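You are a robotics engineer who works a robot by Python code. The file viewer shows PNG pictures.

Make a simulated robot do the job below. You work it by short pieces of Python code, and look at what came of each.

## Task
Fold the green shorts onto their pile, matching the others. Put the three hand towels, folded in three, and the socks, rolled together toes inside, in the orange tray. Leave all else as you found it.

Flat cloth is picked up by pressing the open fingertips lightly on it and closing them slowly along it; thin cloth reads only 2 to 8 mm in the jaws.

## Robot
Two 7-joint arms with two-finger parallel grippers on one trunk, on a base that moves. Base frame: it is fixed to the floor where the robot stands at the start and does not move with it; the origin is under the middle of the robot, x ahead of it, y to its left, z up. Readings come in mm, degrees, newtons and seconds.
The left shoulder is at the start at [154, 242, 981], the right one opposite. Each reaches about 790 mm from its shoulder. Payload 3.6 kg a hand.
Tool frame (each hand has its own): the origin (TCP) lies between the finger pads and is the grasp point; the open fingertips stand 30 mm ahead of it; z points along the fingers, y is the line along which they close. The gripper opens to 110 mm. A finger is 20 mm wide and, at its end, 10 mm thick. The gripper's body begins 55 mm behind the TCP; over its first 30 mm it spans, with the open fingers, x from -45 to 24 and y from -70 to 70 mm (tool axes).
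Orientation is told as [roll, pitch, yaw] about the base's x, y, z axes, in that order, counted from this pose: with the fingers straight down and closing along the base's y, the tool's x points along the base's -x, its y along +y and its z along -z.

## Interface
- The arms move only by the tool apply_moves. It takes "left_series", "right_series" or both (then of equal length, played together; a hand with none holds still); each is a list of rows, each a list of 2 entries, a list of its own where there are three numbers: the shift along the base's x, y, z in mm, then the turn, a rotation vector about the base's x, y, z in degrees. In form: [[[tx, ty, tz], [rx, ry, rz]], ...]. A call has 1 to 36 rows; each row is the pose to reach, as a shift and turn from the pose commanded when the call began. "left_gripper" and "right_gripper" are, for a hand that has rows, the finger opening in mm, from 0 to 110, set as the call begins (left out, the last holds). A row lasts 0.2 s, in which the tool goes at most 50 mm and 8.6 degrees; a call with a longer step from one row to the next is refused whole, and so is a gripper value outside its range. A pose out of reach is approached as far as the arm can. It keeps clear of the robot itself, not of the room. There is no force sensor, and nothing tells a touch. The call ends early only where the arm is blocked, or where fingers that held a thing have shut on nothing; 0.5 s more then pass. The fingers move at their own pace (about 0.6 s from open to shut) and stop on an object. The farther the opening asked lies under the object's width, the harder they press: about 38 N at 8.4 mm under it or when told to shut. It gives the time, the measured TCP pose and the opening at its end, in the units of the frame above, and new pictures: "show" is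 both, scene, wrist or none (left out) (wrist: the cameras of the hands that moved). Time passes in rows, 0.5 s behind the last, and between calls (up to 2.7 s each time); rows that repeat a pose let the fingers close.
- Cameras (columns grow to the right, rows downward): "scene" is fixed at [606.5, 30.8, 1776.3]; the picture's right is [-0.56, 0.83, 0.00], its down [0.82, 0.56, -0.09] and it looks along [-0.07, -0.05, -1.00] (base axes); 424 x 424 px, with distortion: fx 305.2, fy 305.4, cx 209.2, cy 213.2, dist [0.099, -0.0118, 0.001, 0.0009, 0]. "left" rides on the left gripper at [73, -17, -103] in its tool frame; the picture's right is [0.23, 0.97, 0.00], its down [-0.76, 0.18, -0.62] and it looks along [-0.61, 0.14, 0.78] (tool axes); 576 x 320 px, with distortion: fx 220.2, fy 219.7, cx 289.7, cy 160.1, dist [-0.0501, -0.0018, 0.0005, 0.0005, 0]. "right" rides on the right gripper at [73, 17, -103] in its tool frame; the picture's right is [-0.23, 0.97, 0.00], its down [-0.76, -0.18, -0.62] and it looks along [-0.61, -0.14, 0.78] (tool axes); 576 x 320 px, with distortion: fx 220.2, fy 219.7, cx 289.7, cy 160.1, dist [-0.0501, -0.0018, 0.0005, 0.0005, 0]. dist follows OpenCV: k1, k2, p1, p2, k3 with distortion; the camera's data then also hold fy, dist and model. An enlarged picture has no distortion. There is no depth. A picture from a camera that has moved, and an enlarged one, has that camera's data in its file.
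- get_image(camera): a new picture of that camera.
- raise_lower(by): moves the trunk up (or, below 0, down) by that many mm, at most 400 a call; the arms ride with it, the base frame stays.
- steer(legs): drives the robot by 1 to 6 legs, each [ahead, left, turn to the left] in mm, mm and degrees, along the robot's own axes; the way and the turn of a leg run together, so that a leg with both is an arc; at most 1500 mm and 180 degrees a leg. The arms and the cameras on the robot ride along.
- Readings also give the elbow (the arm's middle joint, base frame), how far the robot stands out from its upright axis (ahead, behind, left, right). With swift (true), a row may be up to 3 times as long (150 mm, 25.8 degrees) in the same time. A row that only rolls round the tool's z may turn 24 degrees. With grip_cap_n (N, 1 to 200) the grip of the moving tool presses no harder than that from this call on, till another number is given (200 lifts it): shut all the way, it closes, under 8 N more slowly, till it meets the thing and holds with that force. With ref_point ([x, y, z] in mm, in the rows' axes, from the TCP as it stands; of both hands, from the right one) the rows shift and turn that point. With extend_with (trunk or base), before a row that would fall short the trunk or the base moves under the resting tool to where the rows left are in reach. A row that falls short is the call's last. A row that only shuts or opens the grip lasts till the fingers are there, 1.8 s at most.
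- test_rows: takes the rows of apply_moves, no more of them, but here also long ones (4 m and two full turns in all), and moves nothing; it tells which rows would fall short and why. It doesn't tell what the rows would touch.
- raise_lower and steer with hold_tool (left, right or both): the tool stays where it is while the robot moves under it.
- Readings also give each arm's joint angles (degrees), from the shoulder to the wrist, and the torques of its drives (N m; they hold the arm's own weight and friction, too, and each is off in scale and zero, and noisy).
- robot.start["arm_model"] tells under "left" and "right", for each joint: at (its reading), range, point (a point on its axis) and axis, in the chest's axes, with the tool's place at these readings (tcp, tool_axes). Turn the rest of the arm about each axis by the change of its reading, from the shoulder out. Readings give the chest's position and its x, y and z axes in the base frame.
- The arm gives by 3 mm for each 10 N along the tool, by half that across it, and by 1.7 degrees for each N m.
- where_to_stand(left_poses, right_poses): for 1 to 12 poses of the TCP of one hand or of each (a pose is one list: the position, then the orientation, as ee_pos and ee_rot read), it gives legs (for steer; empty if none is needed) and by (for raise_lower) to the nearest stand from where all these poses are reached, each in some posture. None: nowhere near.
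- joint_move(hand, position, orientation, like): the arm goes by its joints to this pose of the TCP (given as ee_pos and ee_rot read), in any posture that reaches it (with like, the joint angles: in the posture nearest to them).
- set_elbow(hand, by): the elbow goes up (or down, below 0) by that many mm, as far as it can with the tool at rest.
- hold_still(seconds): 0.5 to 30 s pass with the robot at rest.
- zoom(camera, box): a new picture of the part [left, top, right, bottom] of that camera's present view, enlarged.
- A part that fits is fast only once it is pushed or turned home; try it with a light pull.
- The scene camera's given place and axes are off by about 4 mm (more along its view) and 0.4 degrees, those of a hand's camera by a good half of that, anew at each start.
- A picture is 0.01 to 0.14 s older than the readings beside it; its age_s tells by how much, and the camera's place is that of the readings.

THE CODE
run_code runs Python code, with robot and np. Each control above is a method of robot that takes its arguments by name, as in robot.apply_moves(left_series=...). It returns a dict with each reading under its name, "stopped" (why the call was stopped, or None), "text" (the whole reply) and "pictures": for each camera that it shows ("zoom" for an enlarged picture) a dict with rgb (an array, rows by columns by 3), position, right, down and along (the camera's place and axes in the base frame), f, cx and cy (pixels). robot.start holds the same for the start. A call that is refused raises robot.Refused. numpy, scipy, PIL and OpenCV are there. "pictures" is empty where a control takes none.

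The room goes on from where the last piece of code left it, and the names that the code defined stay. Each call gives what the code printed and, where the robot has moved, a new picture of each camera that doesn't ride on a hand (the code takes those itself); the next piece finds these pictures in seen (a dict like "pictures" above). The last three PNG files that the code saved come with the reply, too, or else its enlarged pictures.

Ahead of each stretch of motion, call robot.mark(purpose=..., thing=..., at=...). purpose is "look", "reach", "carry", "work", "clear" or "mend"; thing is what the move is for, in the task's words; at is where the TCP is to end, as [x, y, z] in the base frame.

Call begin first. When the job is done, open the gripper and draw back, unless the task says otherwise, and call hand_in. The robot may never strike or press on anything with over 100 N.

Request:
begin()

```text
The code runs in /workdir/runs/start0.
time: 0.0
left_ee_pos: [341.5, 70.7, 957.3]
left_ee_rot: [-0.1, 0.4, 0.4]
left_width: 110.0
left_joint angles: [154.8, 27.1, -91.0, 130.7, 160.7, -95.9, 128.9]
left_joint torques: [8.3, 0.25, 4.25, -4.29, 0.05, -0.08, -0.14]
left_elbow: [368.2, 357.9, 1178.0]
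right_ee_pos: [340.2, -237.9, 996.9]
right_ee_rot: [0.1, -0.3, 0.0]
right_width: 110.0
right_joint angles: [136.6, 60.1, -63.2, 136.6, -100.9, 143.4, -148.3]
right_joint torques: [10.79, -1.31, 3.2, -3.15, -0.02, -0.06, -0.01]
right_elbow: [311.0, -499.0, 1065.9]
trunk travel left (down, up): [-101.0, 662.0]
robot x, y, heading: [2.6, -0.8, 0.1]
stands out: [440.0, 270.0, 410.0, 570.0]
chest position: [136.4, 0.0, 987.7]
chest axes: [[0.9262, 0.0, -0.377], [0.0, 1.0, 0.0001], [0.377, -0.0001, 0.9262]]
at 0 s; pictures: scene
```

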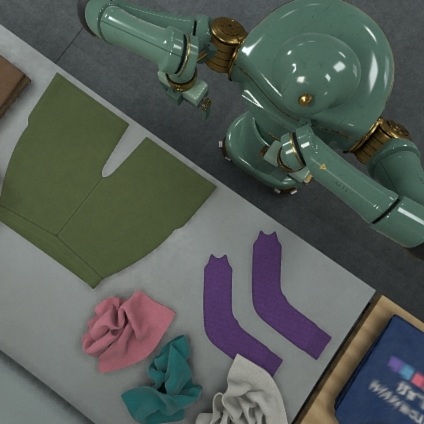

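```python
import numpy as np, cv2
from PIL import Image
print(robot.start.keys())
print(robot.start['text'])
print(robot.start['arm_model'])
for c in ['scene','left','right']:
    r=robot.get_image(camera=c)
    p=r['pictures'][c]
    print(c,{k:v for k,v in p.items() if k!='rgb'})
    im=Image.fromarray(p['rgb']); im=im.resize((im.width*2,im.height*2),Image.LANCZOS); im.save(f'{c}.png')
```

```text
dict_keys(['stopped', 'text', 'time', 'left_ee_pos', 'left_ee_rot', 'left_width', 'left_joint angles', 'left_joint torques', 'left_elbow', 'right_ee_pos', 'right_ee_rot', 'right_width', 'right_joint angles', 'right_joint torques', 'right_elbow', 'trunk travel left (down, up)', 'robot x, y, heading', 'stands out', 'chest position', 'chest axes', 'pictures', 'arm_model'])
time: 0.0
left_ee_pos: [341.5, 70.7, 957.3]
left_ee_rot: [-0.1, 0.4, 0.4]
left_width: 110.0
left_joint angles: [154.8, 27.1, -91.0, 130.7, 160.7, -95.9, 128.9]
left_joint torques: [8.3, 0.25, 4.25, -4.29, 0.05, -0.08, -0.14]
left_elbow: [368.2, 357.9, 1178.0]
right_ee_pos: [340.2, -237.9, 996.9]
right_ee_rot: [0.1, -0.3, 0.0]
right_width: 110.0
right_joint angles: [136.6, 60.1, -63.2, 136.6, -100.9, 143.4, -148.3]
right_joint torques: [10.79, -1.31, 3.2, -3.15, -0.02, -0.06, -0.01]
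right_elbow: [311.0, -499.0, 1065.9]
trunk travel left (down, up): [-101.0, 662.0]
robot x, y, heading: [2.6, -0.8, 0.1]
stands out: [440.0, 270.0, 410.0, 570.0]
chest position: [136.4, 0.0, 987.7]
chest axes: [[0.9262, 0.0, -0.377], [0.0, 1.0, 0.0001], [0.377, -0.0001, 0.9262]]
{'left': {'at': [154.8, 27.13, -91.0, 130.72, 160.7, -95.93, 128.94], 'range': [[-66.0, 170.0], [-23.0, 147.0], [-147.0, 147.0], [2.0, 144.0], [-164.0, 164.0], [-164.0, 164.0], [-172.0, 172.0]], 'point': [[19.3, 173.8, 0.1], [19.3, 241.8, 0.1], [54.7, 284.5, 75.5], [143.4, 358.1, 263.2], [147.7, 261.7, 268.6], [130.4, 71.4, 225.8], [150.8, 71.2, 174.8]], 'axis': [[0.0, -1.0, 0.0001], [-0.9051, 0.0001, 0.4251], [-0.3784, -0.4561, -0.8055], [0.9016, 0.0154, -0.4322], [0.088, 0.9719, 0.2183], [-0.814, 0.5407, 0.2121], [-0.3707, 0.0027, 0.9288]], 'slides': [False, False, False, False, False, False, False], 'tcp': [200.9, 70.9, 49.4], 'tool_axes': [[-0.9288, -0.0073, -0.3706], [-0.0057, 1.0, -0.0052], [0.3707, -0.0027, -0.9288]]}, 'right': {'at': [136.56, 60.14, -63.2, 136.59, -100.91, 143.35, -148.31], 'range': [[-66.0, 170.0], [-23.0, 147.0], [-147.0, 147.0], [2.0, 144.0], [-164.0, 164.0], [-164.0, 164.0], [-172.0, 172.0]], 'point': [[19.3, -173.6, 0.1], [19.3, -241.6, 0.1], [51.3, -322.8, 34.0], [132.0, -499.2, 138.4], [133.2, -421.0, 195.2], [112.0, -237.8, 261.1], [133.1, -237.7, 210.3]], 'axis': [[0.0, -1.0, 0.0001], [0.7265, -0.0001, -0.6872], [0.3421, -0.8672, 0.3618], [-0.9172, -0.2244, 0.3293], [-0.1081, 0.9354, 0.3366], [-0.2299, 0.7369, -0.6357], [0.3824, 0.001, -0.924]], 'slides': [False, False, False, False, False, False, False], 'tcp': [184.7, -237.6, 85.5], 'tool_axes': [[-0.924, -0.0009, -0.3824], [-0.0012, 1.0, 0.0006], [0.3824, 0.001, -0.924]]}}
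scene {'position': array([ 606.5,   30.8, 1776.3]), 'right': array([-0.5622,  0.827 ,  0.    ]), 'down': array([ 0.8239,  0.56  , -0.0871]), 'along': array([-0.072 , -0.049 , -0.9962]), 'f': 305.2, 'cx': 209.2, 'cy': 213.2, 'fy': 305.4, 'dist': array([ 0.099 , -0.0118,  0.001 ,  0.0009,  0.    ]), 'model': 'radial', 'age_s': 0.103}
left {'position': array([ 269.5,   53.1, 1061.1]), 'right': array([-2.335e-01,  9.724e-01, -7.000e-04]), 'down': array([0.7649, 0.1841, 0.6173]), 'along': array([ 0.6003,  0.1436, -0.7868]), 'f': 220.2, 'cx': 289.7, 'cy': 160.1, 'fy': 219.7, 'dist': array([-0.0501, -0.0018,  0.0005,  0.0005,  0.    ]), 'model': 'radial', 'age_s': 0.087}
right {'position': array([ 265.9, -221.6, 1099.3]), 'right': array([0.2271, 0.9738, 0.0023]), 'down': array([ 0.7583, -0.1783,  0.6271]), 'along': array([ 0.6111, -0.1407, -0.7789]), 'f': 220.2, 'cx': 289.7, 'cy': 160.1, 'fy': 219.7, 'dist': array([-0.0501, -0.0018,  0.0005,  0.0005,  0.    ]), 'model': 'radial', 'age_s': 0.078}
at 0 s; pictures: scene.png, left.png, right.png
```

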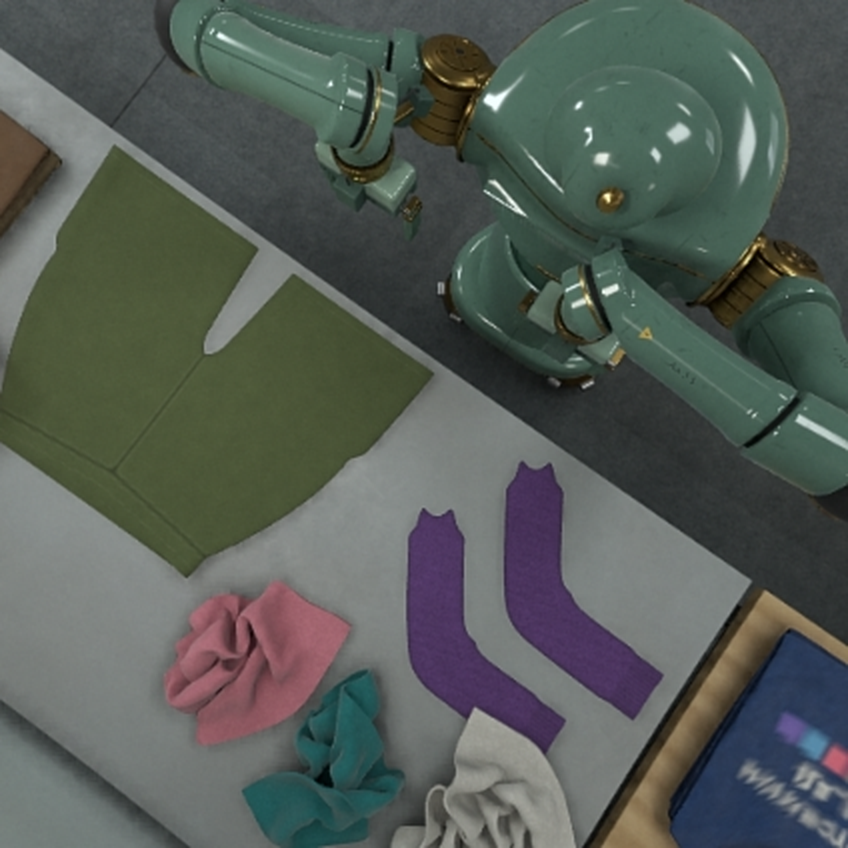

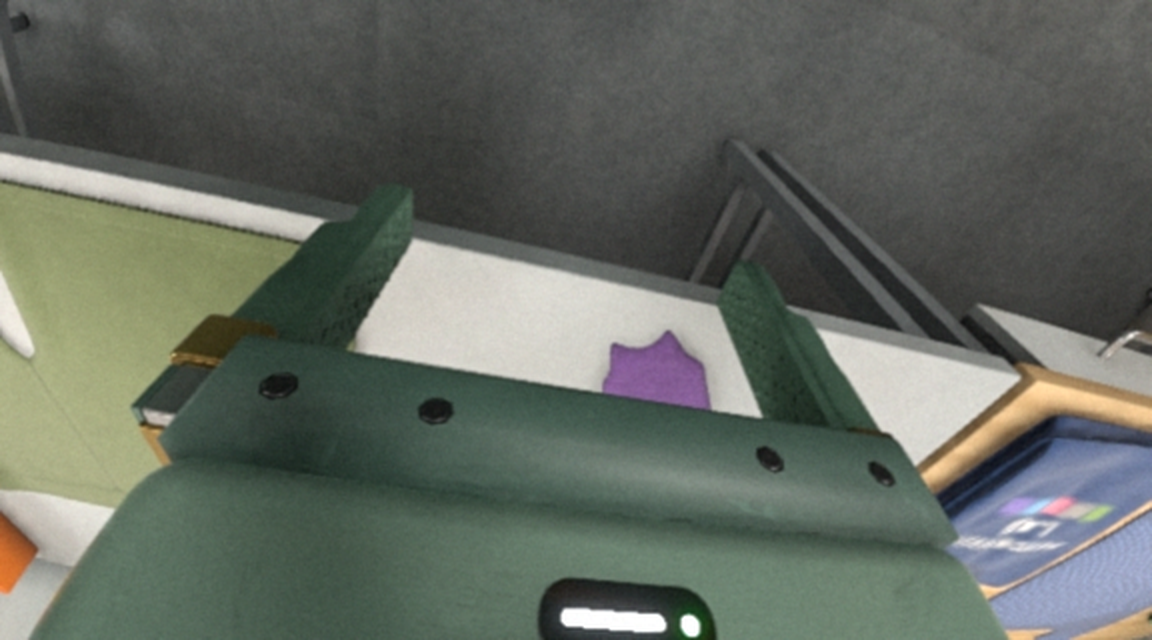

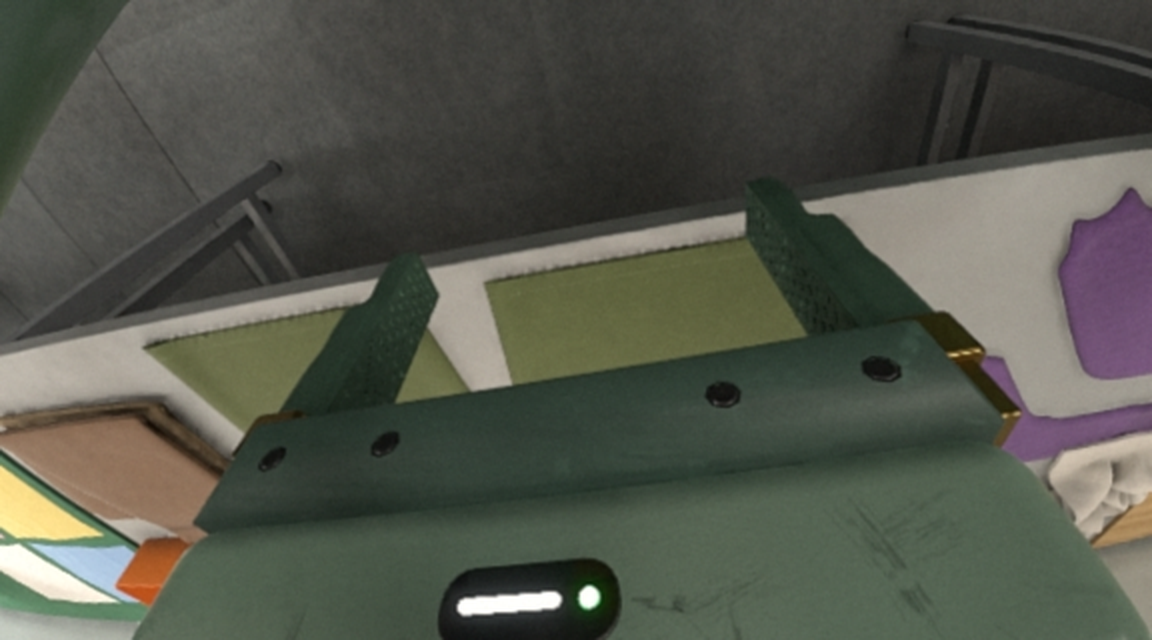

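```python
def und(p,uv):
    uv=np.atleast_2d(np.array(uv,float))
    K=np.array([[p['f'],0,p['cx']],[0,p.get('fy',p['f']),p['cy']],[0,0,1]])
    d=np.array(p.get('dist',np.zeros(5)),float) if p.get('dist',None) is not None else np.zeros(5)
    return cv2.undistortPointsIter(uv.reshape(-1,1,2),K,d,None,None,(cv2.TERM_CRITERIA_COUNT|cv2.TERM_CRITERIA_EPS,50,1e-9)).reshape(-1,2)
def ray(p,uv):
    n=und(p,uv)
    d=n[:,:1]*np.array(p['right'])+n[:,1:]*np.array(p['down'])+np.array(p['along'])
    return d/np.linalg.norm(d,axis=1,keepdims=True)
def onz(p,uv,z):
    d=ray(p,uv); o=np.array(p['position'])
    t=(z-o[2])/d[:,2]
    return o+d*t[:,None]
def proj(p,P):
    P=np.atleast_2d(np.array(P,float))-np.array(p['position'])
    Z=P@np.array(p['along']); x=P@np.array(p['right'])/Z; y=P@np.array(p['down'])/Z
    d=p.get('dist',None)
    if d is None: d=np.zeros(5)
    k1,k2,p1,p2,k3=d
    r2=x*x+y*y; f=1+k1*r2+k2*r2*r2+k3*r2**3
    xd=x*f+2*p1*x*y+p2*(r2+2*x*x); yd=y*f+p1*(r2+2*y*y)+2*p2*x*y
    uv=np.stack([p['f']*xd+p['cx'],p.get('fy',p['f'])*yd+p['cy']],1)
    uv[(Z<=1)|(r2>3.6)]=-1000
    return uv
def tri(obs):
    A=np.zeros((3,3));b=np.zeros(3)
    for p,uv in obs:
        d=ray(p,uv)[0];M=np.eye(3)-np.outer(d,d);A+=M;b+=M@np.array(p['position'])
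    X=np.linalg.solve(A,b)
    res=[np.linalg.norm(np.cross(X-np.array(p['position']),ray(p,uv)[0])) for p,uv in obs]
    return X.round(1),np.round(res,1)
P0={c:robot.get_image(camera=c)['pictures'][c] for c in ['scene','left','right']}
print(tri([(P0['scene'],(294/2,274/2)),(P0['right'],(486/2,283/2))]))
print(tri([(P0['scene'],(114/2,145/2)),(P0['right'],(145/2,347/2))]))
print(tri([(P0['scene'],(550/2,462/2)),(P0['right'],(1131/2,187/2)),(P0['left'],(668/2,330/2))]))
print(tri([(P0['scene'],(752/2,580/2)),(P0['left'],(1020/2,375/2))]))
for i,(c,b) in enumerate([('right',[0,170,150,320]),('left',[0,170,150,320]),('scene',[0,30,106,136])]):
    r=robot.zoom(camera=c,box=b);p=r['pictures']['zoom'];print(p['rgb'].shape)
    Image.fromarray(p['rgb']).save(f'z{i}.png')
```

```text
(array([ 443.3, -332.5,  800.7]), array([7.8, 7.8]))
(array([ 433.5, -676.7,  807.7]), array([4.6, 4.6]))
(array([469.2, 180.2, 792.4]), array([9.7, 4.7, 7. ]))
(array([446.6, 539.3, 779.8]), array([6.7, 6.7]))
(320, 576, 3)
(320, 576, 3)
(424, 424, 3)
at 0 s; pictures: z0.png, z1.png, z2.png
```

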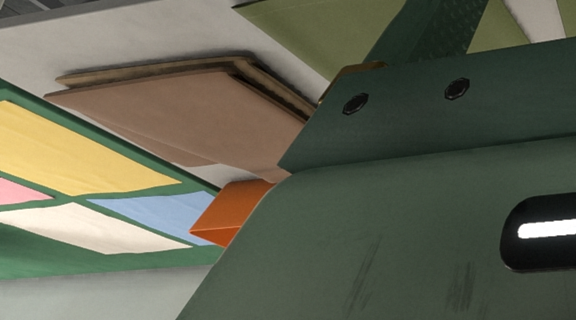

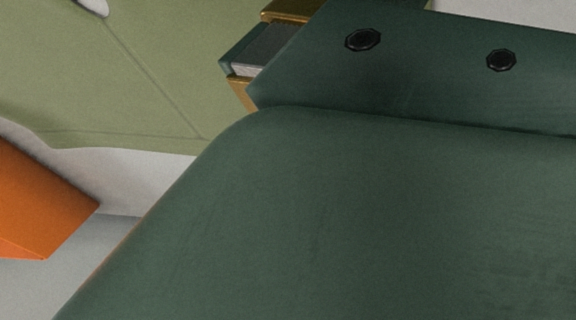

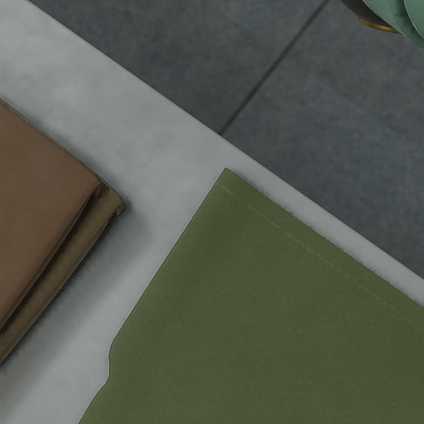

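```python
def ortho(p,z,xr,yr,s=1.0,grid=100):
    xs=np.arange(xr[1],xr[0],-1/s); ys=np.arange(yr[1],yr[0],-1/s)
    X,Y=np.meshgrid(xs,ys,indexing='ij')
    uv=proj(p,np.stack([X.ravel(),Y.ravel(),np.full(X.size,z)],1)).astype(np.float32)
    im=cv2.remap(p['rgb'],uv[:,0].reshape(X.shape),uv[:,1].reshape(X.shape),cv2.INTER_CUBIC)
    if grid: im=addgrid(im,xr,yr,s,grid)
    return im
def addgrid(im,xr,yr,s,grid):
    im=im.copy(); ov=im.copy()
    for x in range(int(np.ceil(xr[0]/grid)*grid),int(xr[1])+1,grid):
        r=int(round((xr[1]-x)*s)); cv2.line(ov,(0,r),(im.shape[1],r),(255,255,0),1)
    for y in range(int(np.ceil(yr[0]/grid)*grid),int(yr[1])+1,grid):
        c=int(round((yr[1]-y)*s)); cv2.line(ov,(c,0),(c,im.shape[0]),(255,255,0),1)
    im=cv2.addWeighted(ov,0.28,im,0.72,0)
    for x in range(int(np.ceil(xr[0]/grid)*grid),int(xr[1])+1,grid):
        r=int(round((xr[1]-x)*s)); cv2.putText(im,str(x),(2,r-2),0,0.4,(255,255,0),1,cv2.LINE_AA)
    for y in range(int(np.ceil(yr[0]/grid)*grid),int(yr[1])+1,grid):
        c=int(round((yr[1]-y)*s)); cv2.putText(im,str(y),(c+2,12),0,0.4,(0,255,255),1,cv2.LINE_AA)
    return im
def save(im,n): Image.fromarray(im).save(n)
ZT=795
save(ortho(P0['scene'],ZT,(300,1200),(-1000,900),0.75),'a.png')
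save(ortho(P0['right'],ZT,(300,1300),(-1600,600),0.6),'b.png')
save(ortho(P0['left'],ZT,(300,1300),(-1200,1200),0.6),'c.png')
```

```text
at 0 s; pictures: a.png, b.png, c.png
```

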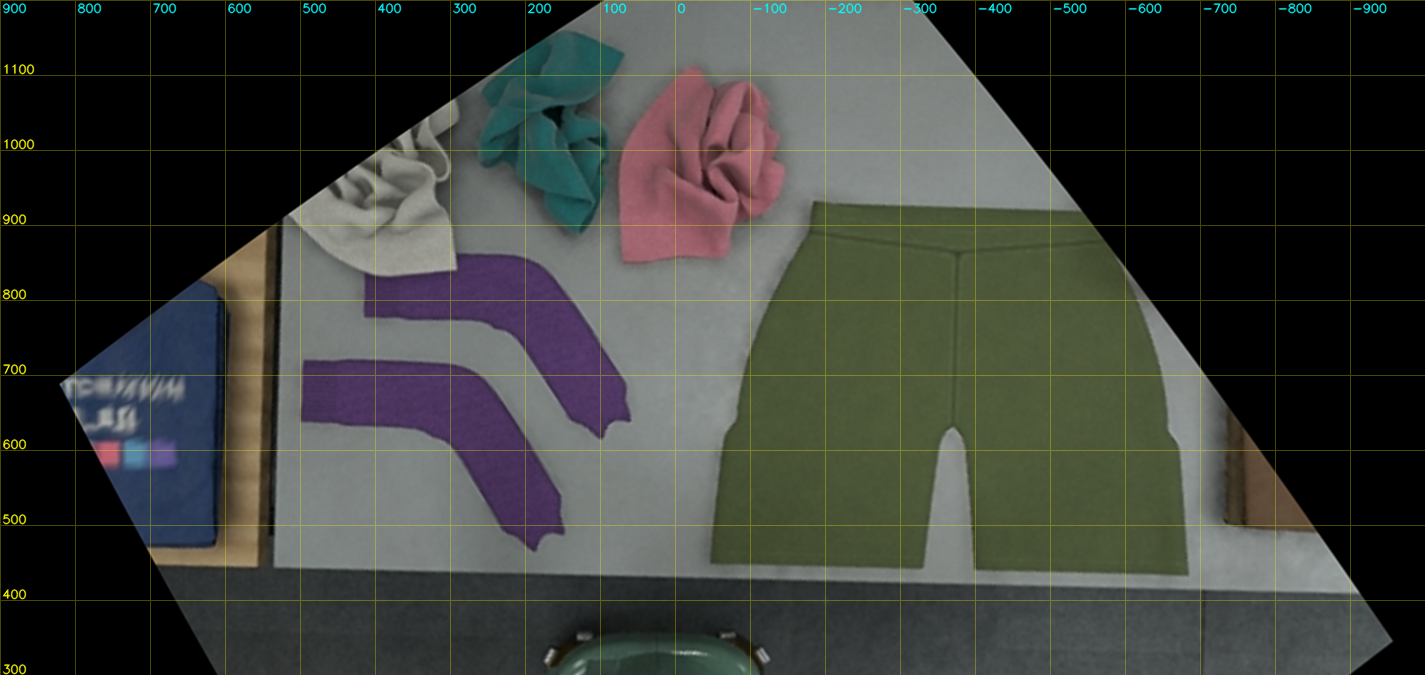

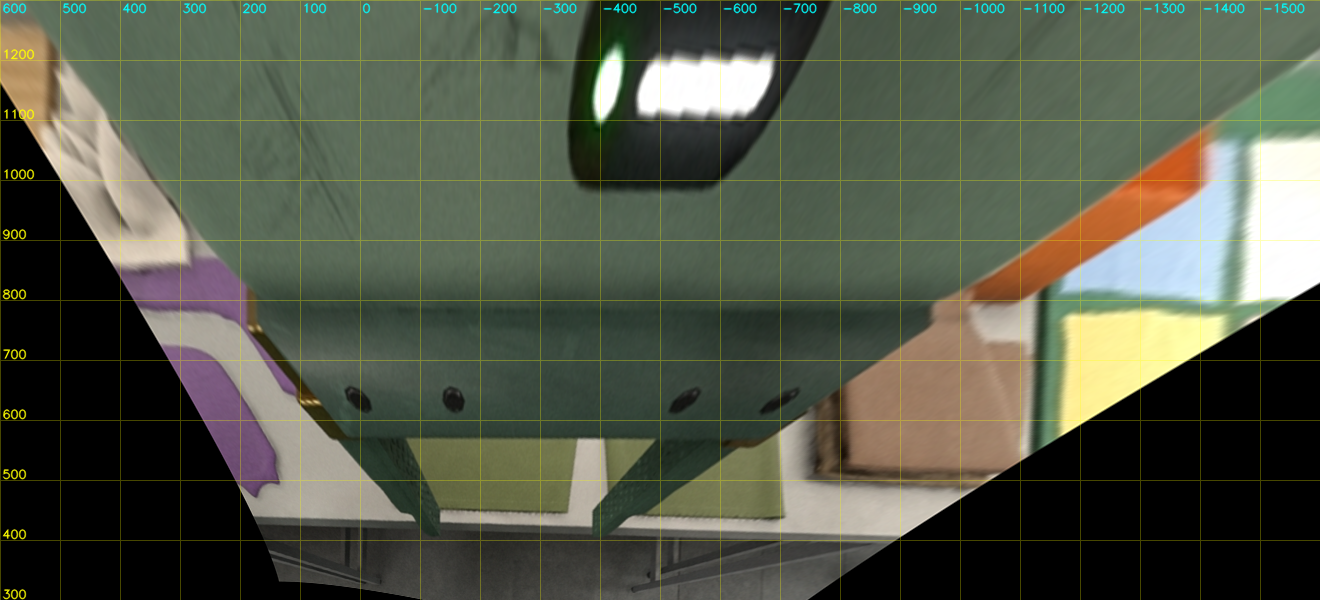

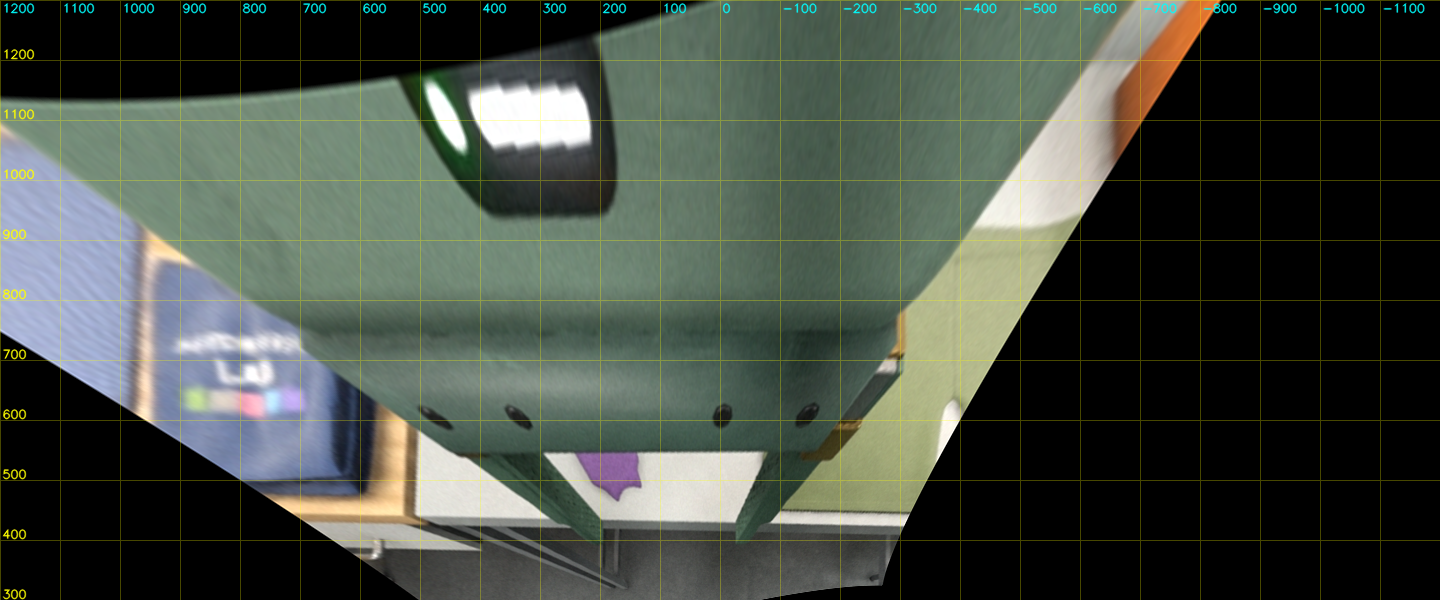

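```python
print('left cam foot',onz(P0['left'],[(735/2,145/2),(20/2,20/2),(700/2,270/2)],0).round())
print('right cam feet',onz(P0['right'],[(912/2,30/2),(275/2,165/2),(265/2,205/2)],0).round())
print(tri([(P0['left'],(730/2,145/2)),(P0['right'],(912/2,30/2))]))
print(tri([(P0['left'],(22/2,20/2)),(P0['right'],(268/2,205/2))]))
print('base',onz(P0['scene'],[(442/2,290/2),(457/2,317/2),(553/2,384/2),(587/2,384/2)],60).round())
r=robot.where_to_stand(left_poses=[[[900,-200,830],[0,0,0]],[[470,-80,830],[0,0,0]]],right_poses=[[[900,-540,830],[0,0,0]],[[470,-660,830],[0,0,0]]]);print(r['text'])
r=robot.where_to_stand(left_poses=[[[1000,0,830],[0,0,0]]]);print(r['text'])
for c,b,n in [('left',[330,40,576,220],'z0.png'),('right',[0,60,200,200],'z1.png'),('right',[400,0,576,100],'z2.png')]:
    save(robot.zoom(camera=c,box=b)['pictures']['zoom']['rgb'],n)
```

```text
left cam foot [[  481.   480.     0.]
 [  537. -1176.     0.]
 [  824.   535.     0.]]
right cam feet [[  501.   470.     0.]
 [  452. -1063.     0.]
 [  541. -1160.     0.]]
(array([492.6, 469.1,   0. ]), array([8.3, 8.3]))
(array([  523.9, -1097.4,    63.1]), array([2.9, 2.9]))
base [[ 120. -218.   60.]
 [ 161. -139.   60.]
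 [ 169.  193.   60.]
 [ 116.  272.   60.]]
Traceback (most recent call last):
  File "code4", line 7, in <module>
    r=robot.where_to_stand(left_poses=[[[900,-200,830],[0,0,0]],[[470,-80,830],[0,0,0]]],right_poses=[[[900,-540,830],[0,0,0]],[[470,-660,830],[0,0,0]]]);print(r['text'])
Refused: a pose must be a list of 6 entries
at 0 s; pictures: none, as the robot has not moved
```

```python
r=robot.where_to_stand(left_poses=[[900,-200,830,0,0,0],[470,-80,830,0,0,0]],right_poses=[[900,-540,830,0,0,0],[470,-660,830,0,0,0]]);print(r['text'])
r=robot.where_to_stand(left_poses=[[1000,0,830,0,0,0]]);print(r['text'])
r=robot.where_to_stand(left_poses=[[1000,0,830,0,-30,0]]);print(r['text'])
for x in (600,700,750,800,850):
    r=robot.test_rows(left_series=[[[x-341,200-70,830-957],[0,0,0]]]);print(x,r['text'])
for c,b,n in [('left',[330,40,576,220],'z0.png'),('right',[0,60,200,200],'z1.png'),('right',[400,0,576,100],'z2.png')]:
    save(robot.zoom(camera=c,box=b)['pictures']['zoom']['rgb'],n)
```

```text
legs: None
by: None
legs: [[300.0, -75.0, 0.0], [0.0, 0.0, -60.0]]
by: 200.0
legs: [[225.0, -75.0, 0.0], [0.0, 0.0, -30.0]]
by: 100.0
600 every row is in reach
700 every row is in reach
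750 every row is in reach
800 left hand would fall short: row 1 (row 1: the arm is stretched; short by 54.0 mm and 0.0 degrees; no clear posture reaches the last pose from here; it does with the base 100.0 mm ahead and 0.0 to the left; it does with the tool turned by [0.0, -30.0, 0.0] degrees about the base axes; with extend_with the robot looks for a place from which the rows are in reach)
850 left hand would fall short: row 1 (row 1: the arm is stretched; short by 108.0 mm and 0.0 degrees; no clear posture reaches the last pose from here; it does with the base 200.0 mm ahead and 0.0 to the left; with extend_with the robot looks for a place from which the rows are in reach)
at 0 s; pictures: scene, z0.png, z1.png, z2.png
```

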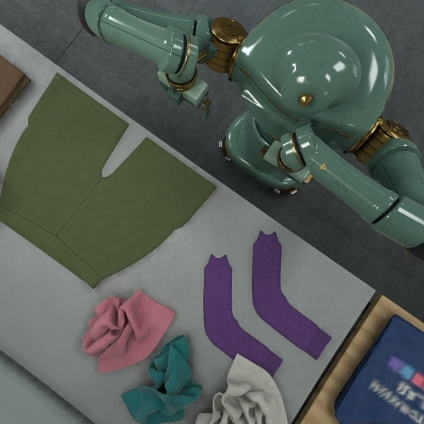

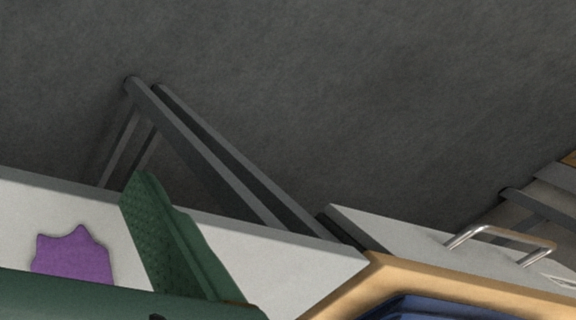

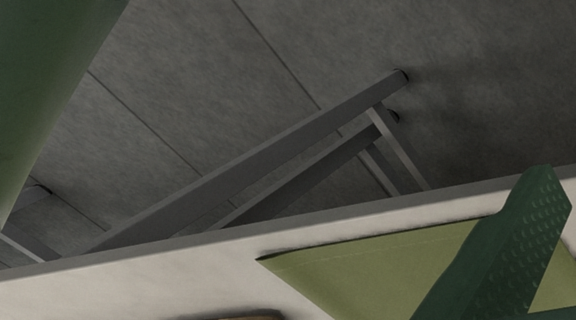

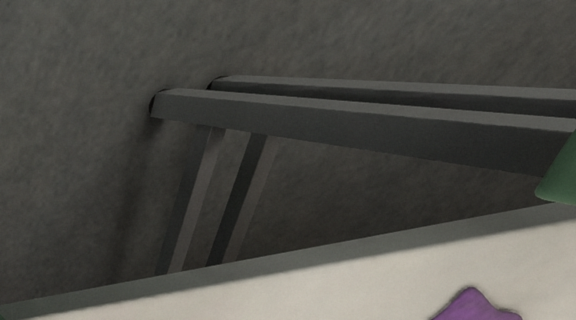

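```python
save(cv2.resize(robot.zoom(camera='scene',box=[200,0,424,224])['pictures']['zoom']['rgb'],None,fx=2,fy=2,interpolation=cv2.INTER_CUBIC),'z0.png')
im=ortho(P0['scene'],900,(-200,600),(-600,600),1.0); save(im,'a.png')
from scipy.spatial.transform import Rotation as Rot
AM=robot.start['arm_model']
def fk(h,q,all=False):
    m=AM[h]; R=np.eye(3); t=np.zeros(3); pts=[]
    for i in range(7):
        a=np.array(m['axis'][i]);a=a/np.linalg.norm(a); p=np.array(m['point'][i])
        pts.append(R@p+t)
        Ri=Rot.from_rotvec(a*np.radians(q[i]-m['at'][i])).as_matrix()
        t=t+R@(p-Ri@p); R=R@Ri
    T=np.array(m['tool_axes']).T
    out=(R@np.array(m['tcp'])+t, R@T)
    return out+(np.array(pts),) if all else out
s=robot.start
C=np.array(s['chest axes']).T; c0=np.array(s['chest position'])
for h in ('left','right'):
    p,R,pts=fk(h,s[h+'_joint angles'],True); print((C@p+c0).round(1),(C@R).round(2)); print((pts@C.T+c0).round())
```

```text
[341.1  70.7 957.7] [[-1.   -0.01 -0.01]
 [-0.01  1.   -0.  ]
 [ 0.01 -0.   -1.  ]]
[[ 154.  174.  981.]
 [ 154.  242.  981.]
 [ 216.  284. 1037.]
 [ 368.  358. 1177.]
 [ 374.  262. 1181.]
 [ 342.   71. 1148.]
 [ 342.   71. 1093.]]
[ 339.5 -237.6  997.3] [[-1.   -0.    0.01]
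 [-0.    1.    0.  ]
 [-0.01  0.   -1.  ]]
[[ 154. -174.  980.]
 [ 154. -242.  980.]
 [ 197. -323. 1000.]
 [ 311. -499. 1066.]
 [ 333. -421. 1118.]
 [ 338. -238. 1187.]
 [ 339. -238. 1132.]]
at 0 s; pictures: z0.png, a.png
```

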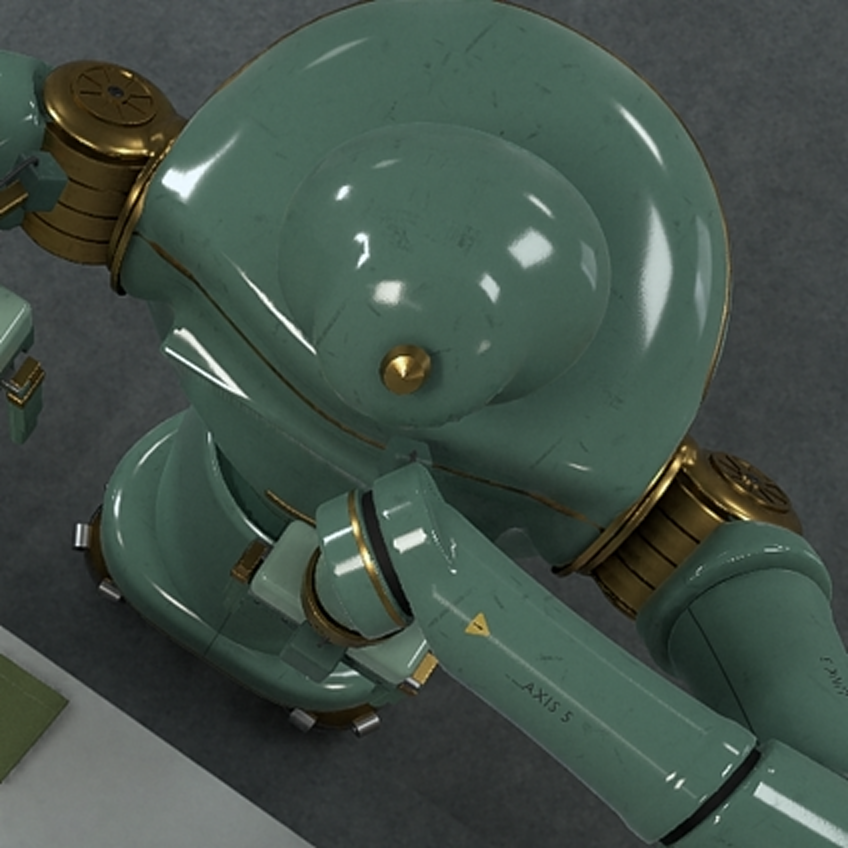

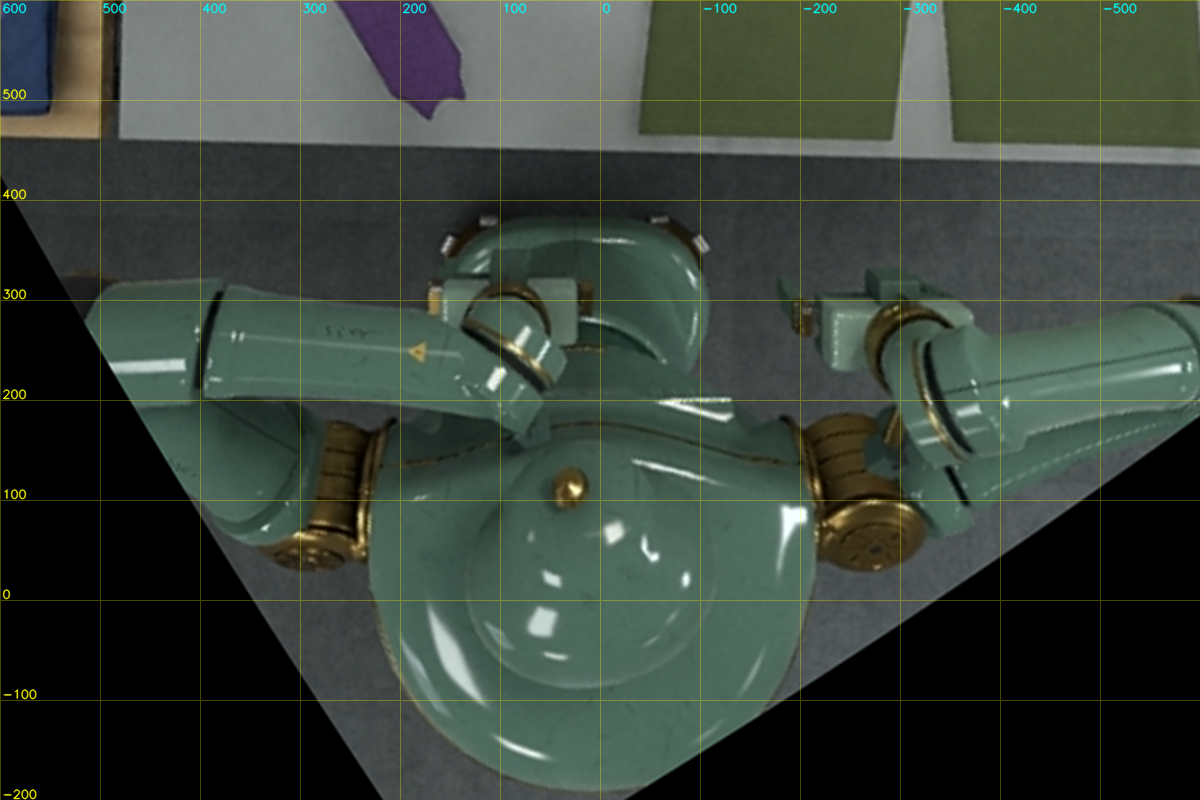

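```python
import time
t=time.time()
for z,xs in ((830,(770,)),(1000,(700,730,760)),(1200,(620,660,700,740)),(1400,(560,620,680,740))):
  for x in xs:
    r=robot.test_rows(left_series=[[[x-341,242-70,z-957],[0,0,0]]]);print(z,x,r['text'][:330])
print(time.time()-t)
```

```text
830 770 left hand would fall short: row 1 (row 1: the arm is stretched; short by 18.0 mm and 0.0 degrees; the last pose is in reach with the trunk moved by -50.0 mm; with extend_with the robot looks for a place from which the rows are in reach)
1000 700 every row is in reach
1000 730 left hand would fall short: row 1 (row 1: the arm is stretched; short by 13.0 mm and 0.0 degrees; no clear posture reaches the last pose from here; it does with the base 100.0 mm ahead and 0.0 to the left; it does with the tool turned by [21.0, -21.0, 0.0] degrees about the base axes; with extend_with the robot looks for a place
1000 760 left hand would fall short: row 1 (row 1: the arm is stretched; short by 44.0 mm and 0.0 degrees; no clear posture reaches the last pose from here; it does with the base 100.0 mm ahead and 0.0 to the left; it does with the tool turned by [0.0, -30.0, 0.0] degrees about the base axes; with extend_with the robot looks for a place 
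1200 620 left hand would fall short: row 1 (row 1: joint 5 at its end (1 is at the shoulder); short by 373.0 mm and 1.0 degrees; the last pose is in reach with the trunk moved by 100.0 mm; with extend_with the robot looks for a place from which the rows are in reach)
1200 660 left hand would fall short: row 1 (row 1: joint 5 at its end (1 is at the shoulder); short by 397.0 mm and 0.0 degrees; no clear posture reaches the last pose from here; it does with the base 100.0 mm ahead and 0.0 to the left and the trunk moved by 150.0; with extend_with the robot looks for a place from which the rows are in r
1200 700 left hand would fall short: row 1 (row 1: joint 5 at its end (1 is at the shoulder); short by 419.0 mm and 1.0 degrees; no clear posture reaches the last pose from here; it does with the base 141.0 mm ahead and -141.0 to the left and the trunk moved by 150.0; with extend_with the robot looks for a place from which the rows are i
1200 740 left hand would fall short: row 1 (row 1: joint 5 at its end (1 is at the shoulder); short by 446.0 mm and 1.0 degrees; no clear posture reaches the last pose from here; it does with the base 200.0 mm ahead and 0.0 to the left and the trunk moved by 150.0; with extend_with the robot looks for a place from which the rows are in r
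1400 560 left hand would fall short: row 1 (row 1: joint 5 at its end (1 is at the shoulder); short by 502.0 mm and 0.0 degrees; the last pose is in reach with the trunk moved by 300.0 mm; with extend_with the robot looks for a place from which the rows are in reach)
1400 620 left hand would fall short: row 1 (row 1: joint 5 at its end (1 is at the shoulder); short by 527.0 mm and 0.0 degrees; the last pose is in reach with the trunk moved by 550.0 mm; with extend_with the robot looks for a place from which the rows are in reach)
1400 680 left hand would fall short: row 1 (row 1: joint 5 at its end (1 is at the shoulder); short by 559.0 mm and 0.0 degrees; no clear posture reaches the last pose from here; it does with the base 200.0 mm ahead and 0.0 to the left and the trunk moved by 300.0; with extend_with the robot looks for a place from which the rows are in r
1400 740 left hand would fall short: row 1 (row 1: joint 5 at its end (1 is at the shoulder); short by 593.0 mm and 0.0 degrees; no clear posture reaches the last pose from here; it does with the base 300.0 mm ahead and 0.0 to the left and the trunk moved by 300.0; with extend_with the robot looks for a place from which the rows are in r
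3.1345810890197754
at 0 s; pictures: scene
```

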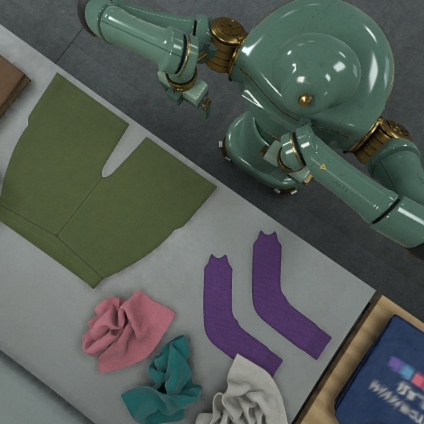

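```python
def zoom(c,b): return robot.zoom(camera=c,box=[int(v) for v in b])['pictures']['zoom']
def up(im,k=2): return cv2.resize(im,None,fx=k,fy=k,interpolation=cv2.INTER_CUBIC)
save(up(zoom('right',[220,110,316,164])['rgb']),'z0.png')
save(up(zoom('right',[0,185,120,285])['rgb']),'z1.png')
save(up(zoom('scene',[70,224,300,424])['rgb']),'z2.png')
```

```text
at 0 s; pictures: z0.png, z1.png, z2.png
```

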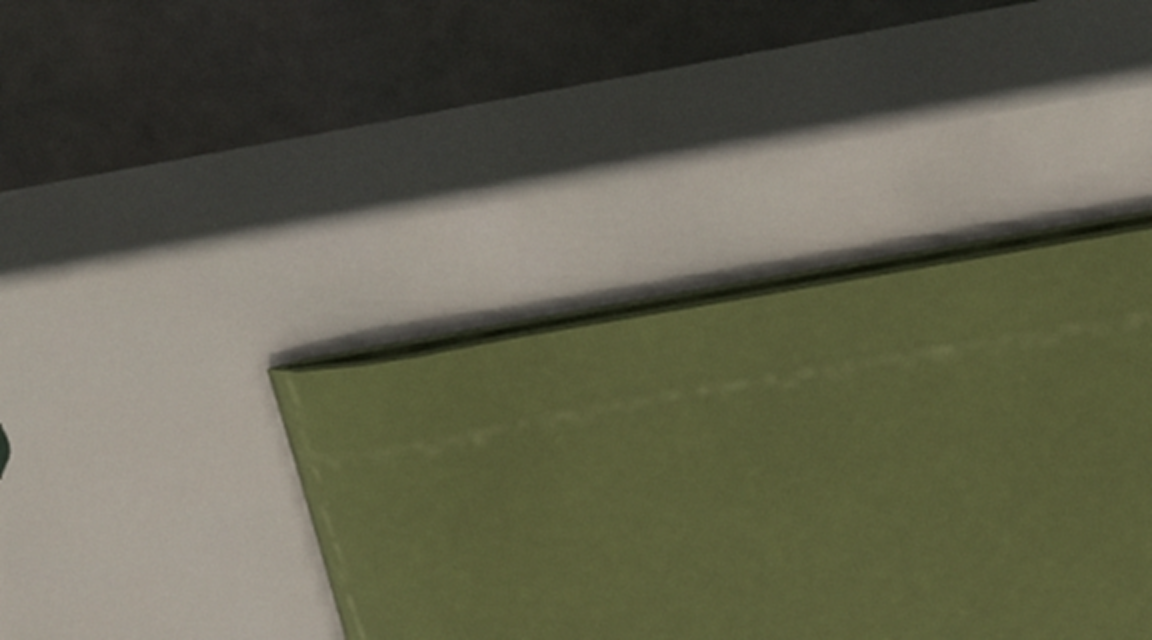

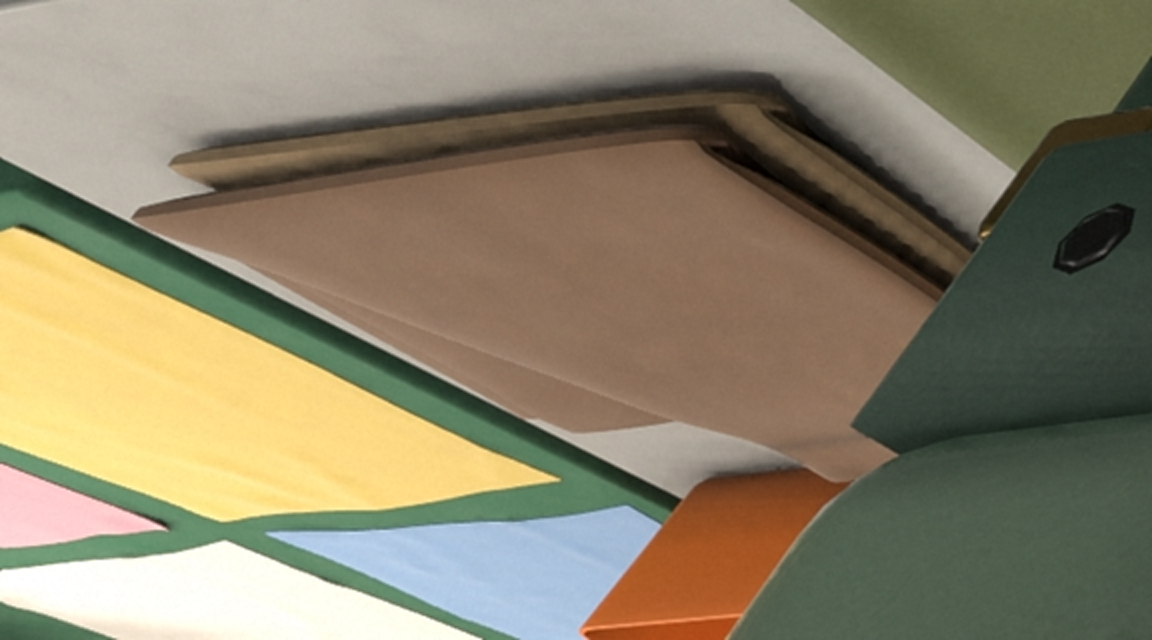

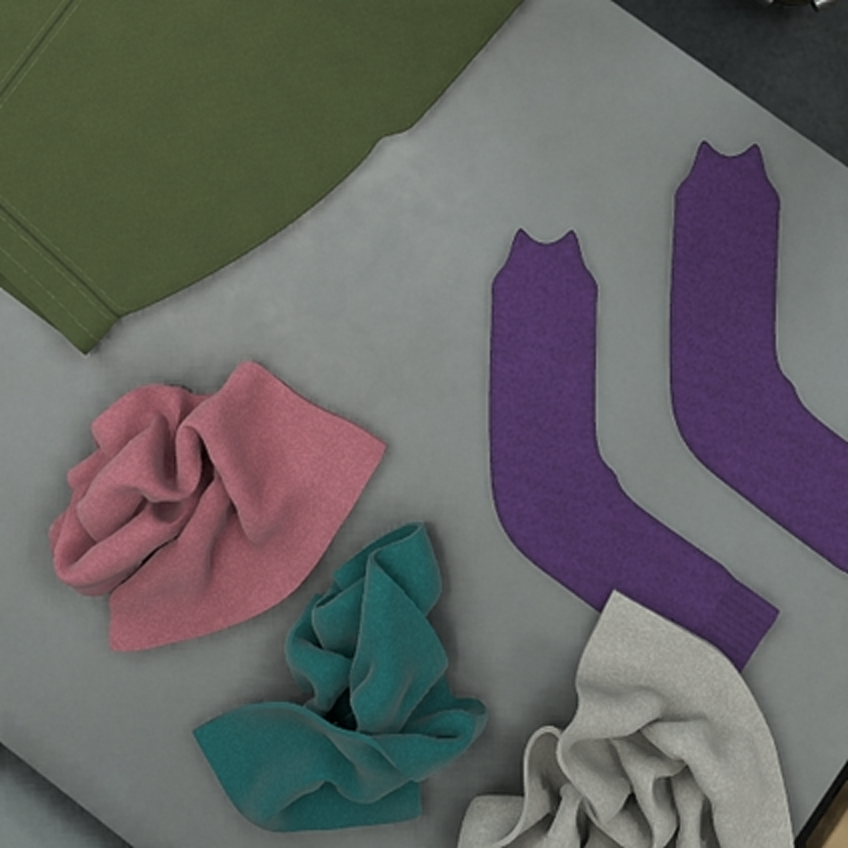

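```python
zp=zoom('right',[0,170,130,300]); print({k:v for k,v in zp.items() if k!='rgb'})
save(ortho(zp,828,(400,1050),(-1300,-600),1.4,50),'a.png')
def mosaic(c,z,xr,yr,s=1.0,grid=50,tile=106):
    # sharp top view from enlarged tiles of a still camera
    p=robot.get_image(camera=c)['pictures'][c]; H,W=p['rgb'].shape[:2]
    xs=np.arange(xr[1],xr[0],-1/s); ys=np.arange(yr[1],yr[0],-1/s)
    X,Y=np.meshgrid(xs,ys,indexing='ij'); P=np.stack([X.ravel(),Y.ravel(),np.full(X.size,z)],1)
    uv=proj(p,P); out=cv2.remap(p['rgb'],uv[:,0].reshape(X.shape).astype(np.float32),uv[:,1].reshape(X.shape).astype(np.float32),cv2.INTER_CUBIC).reshape(-1,3)
    ok=(uv[:,0]>=0)&(uv[:,0]<W)&(uv[:,1]>=0)&(uv[:,1]<H)
    u0,v0=np.floor(uv[ok].min(0)); u1,v1=np.ceil(uv[ok].max(0))
    nu=max(1,int(np.ceil((u1-u0)/tile))); nv=max(1,int(np.ceil((v1-v0)/tile)))
    us=np.linspace(u0,u1,nu+1); vs=np.linspace(v0,v1,nv+1)
    for i in range(nu):
        for j in range(nv):
            m=ok&(uv[:,0]>=us[i])&(uv[:,0]<=us[i+1])&(uv[:,1]>=vs[j])&(uv[:,1]<=vs[j+1])
            if m.sum()<20: continue
            zp=zoom(c,[max(0,us[i]-6),max(0,vs[j]-6),min(W,us[i+1]+6),min(H,vs[j+1]+6)])
            w=proj(zp,P).astype(np.float32); h_,w_=zp['rgb'].shape[:2]
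            m&=(w[:,0]>=1)&(w[:,0]<w_-2)&(w[:,1]>=1)&(w[:,1]<h_-2)
            o=cv2.remap(zp['rgb'],w[:,0].reshape(X.shape),w[:,1].reshape(X.shape),cv2.INTER_LINEAR).reshape(-1,3)
            out[m]=o[m]
    out=out.reshape(X.shape+(3,))
    return addgrid(out,xr,yr,s,grid) if grid else out
im=mosaic('scene',795,(400,1000),(-900,0),1.5,50,tile=140); save(im,'b.png')
```

```text
{'position': array([ 265.9, -221.6, 1099.3]), 'right': array([0.2271, 0.9738, 0.0023]), 'down': array([ 0.7583, -0.1783,  0.6271]), 'along': array([ 0.6111, -0.1407, -0.7789]), 'f': 441.0, 'cx': 740.7, 'cy': -20.5, 'age_s': 0.078}
at 0 s; pictures: a.png, b.png
```

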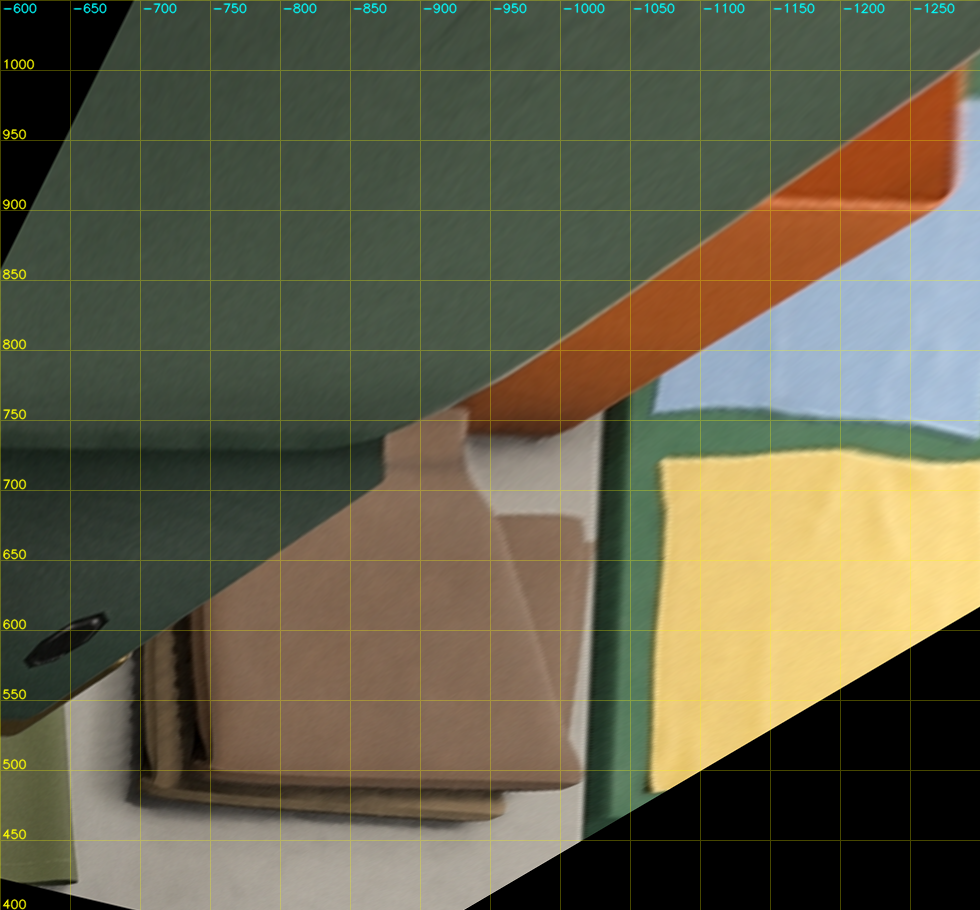

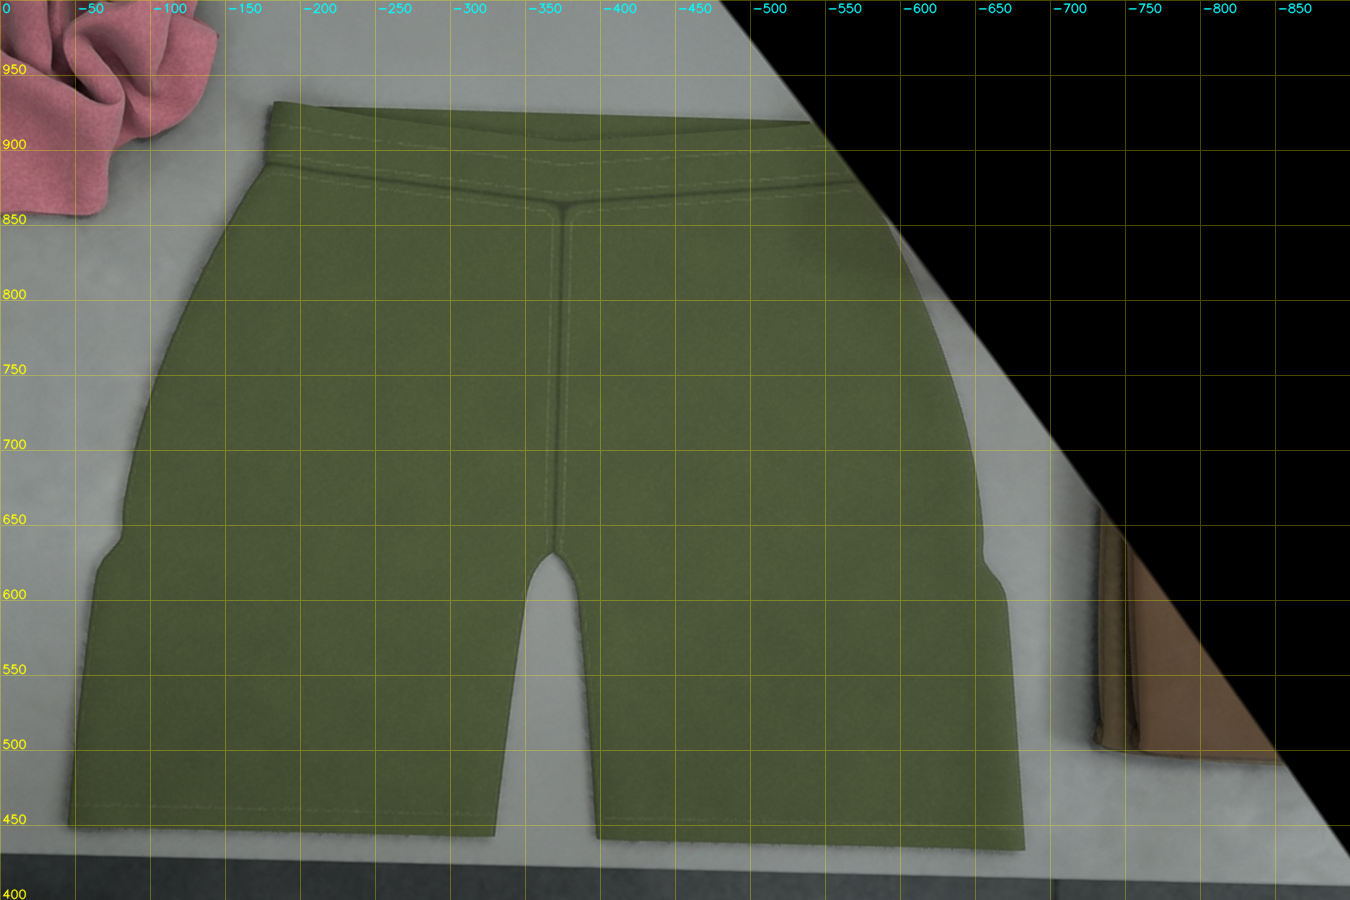

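```python
def patch(c,P,half=30,s=4,p=None):
    if p is None: p=robot.get_image(camera=c)['pictures'][c]
    H,W=p['rgb'].shape[:2]
    cs=np.array([[P[0]+a*half,P[1]+b*half,P[2]] for a in(-1,1) for b in(-1,1)])
    uv=proj(p,cs); cu=proj(p,[P])[0]
    if not(0<=cu[0]<W and 0<=cu[1]<H): return np.zeros((int(2*half*s),int(2*half*s),3),np.uint8),None
    lo=np.maximum(uv.min(0)-4,0); hi=np.minimum(uv.max(0)+4,[W,H])
    for k in (0,1):
        if hi[k]-lo[k]<40:
            m=(hi[k]+lo[k])/2; lo[k]=max(0,m-20); hi[k]=min([W,H][k],lo[k]+40); lo[k]=hi[k]-40
    zp=zoom(c,[lo[0],lo[1],hi[0],hi[1]])
    im=ortho(zp,P[2],(P[0]-half,P[0]+half),(P[1]-half,P[1]+half),s,0)
    return im[:int(2*half*s),:int(2*half*s)],zp
feats=[(443,-329),(433,-683),(466,186),(490,148),(632,-369),(443,532)]
rows=[]
for c in ['scene','left','right']:
    row=[]
    for f in feats:
        im,_=patch(c,(f[0],f[1],800),p=P0[c]); im=im.copy()
        for k in range(0,241,40):
            cv2.line(im,(k,0),(k,6),(255,255,0),1);cv2.line(im,(0,k),(6,k),(255,255,0),1)
        cv2.drawMarker(im,(120,120),(255,0,0),cv2.MARKER_CROSS,10,1); row.append(im)
    rows.append(np.hstack(row))
save(np.vstack(rows),'a.png')
```

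```text
at 0 s; pictures: a.png
```

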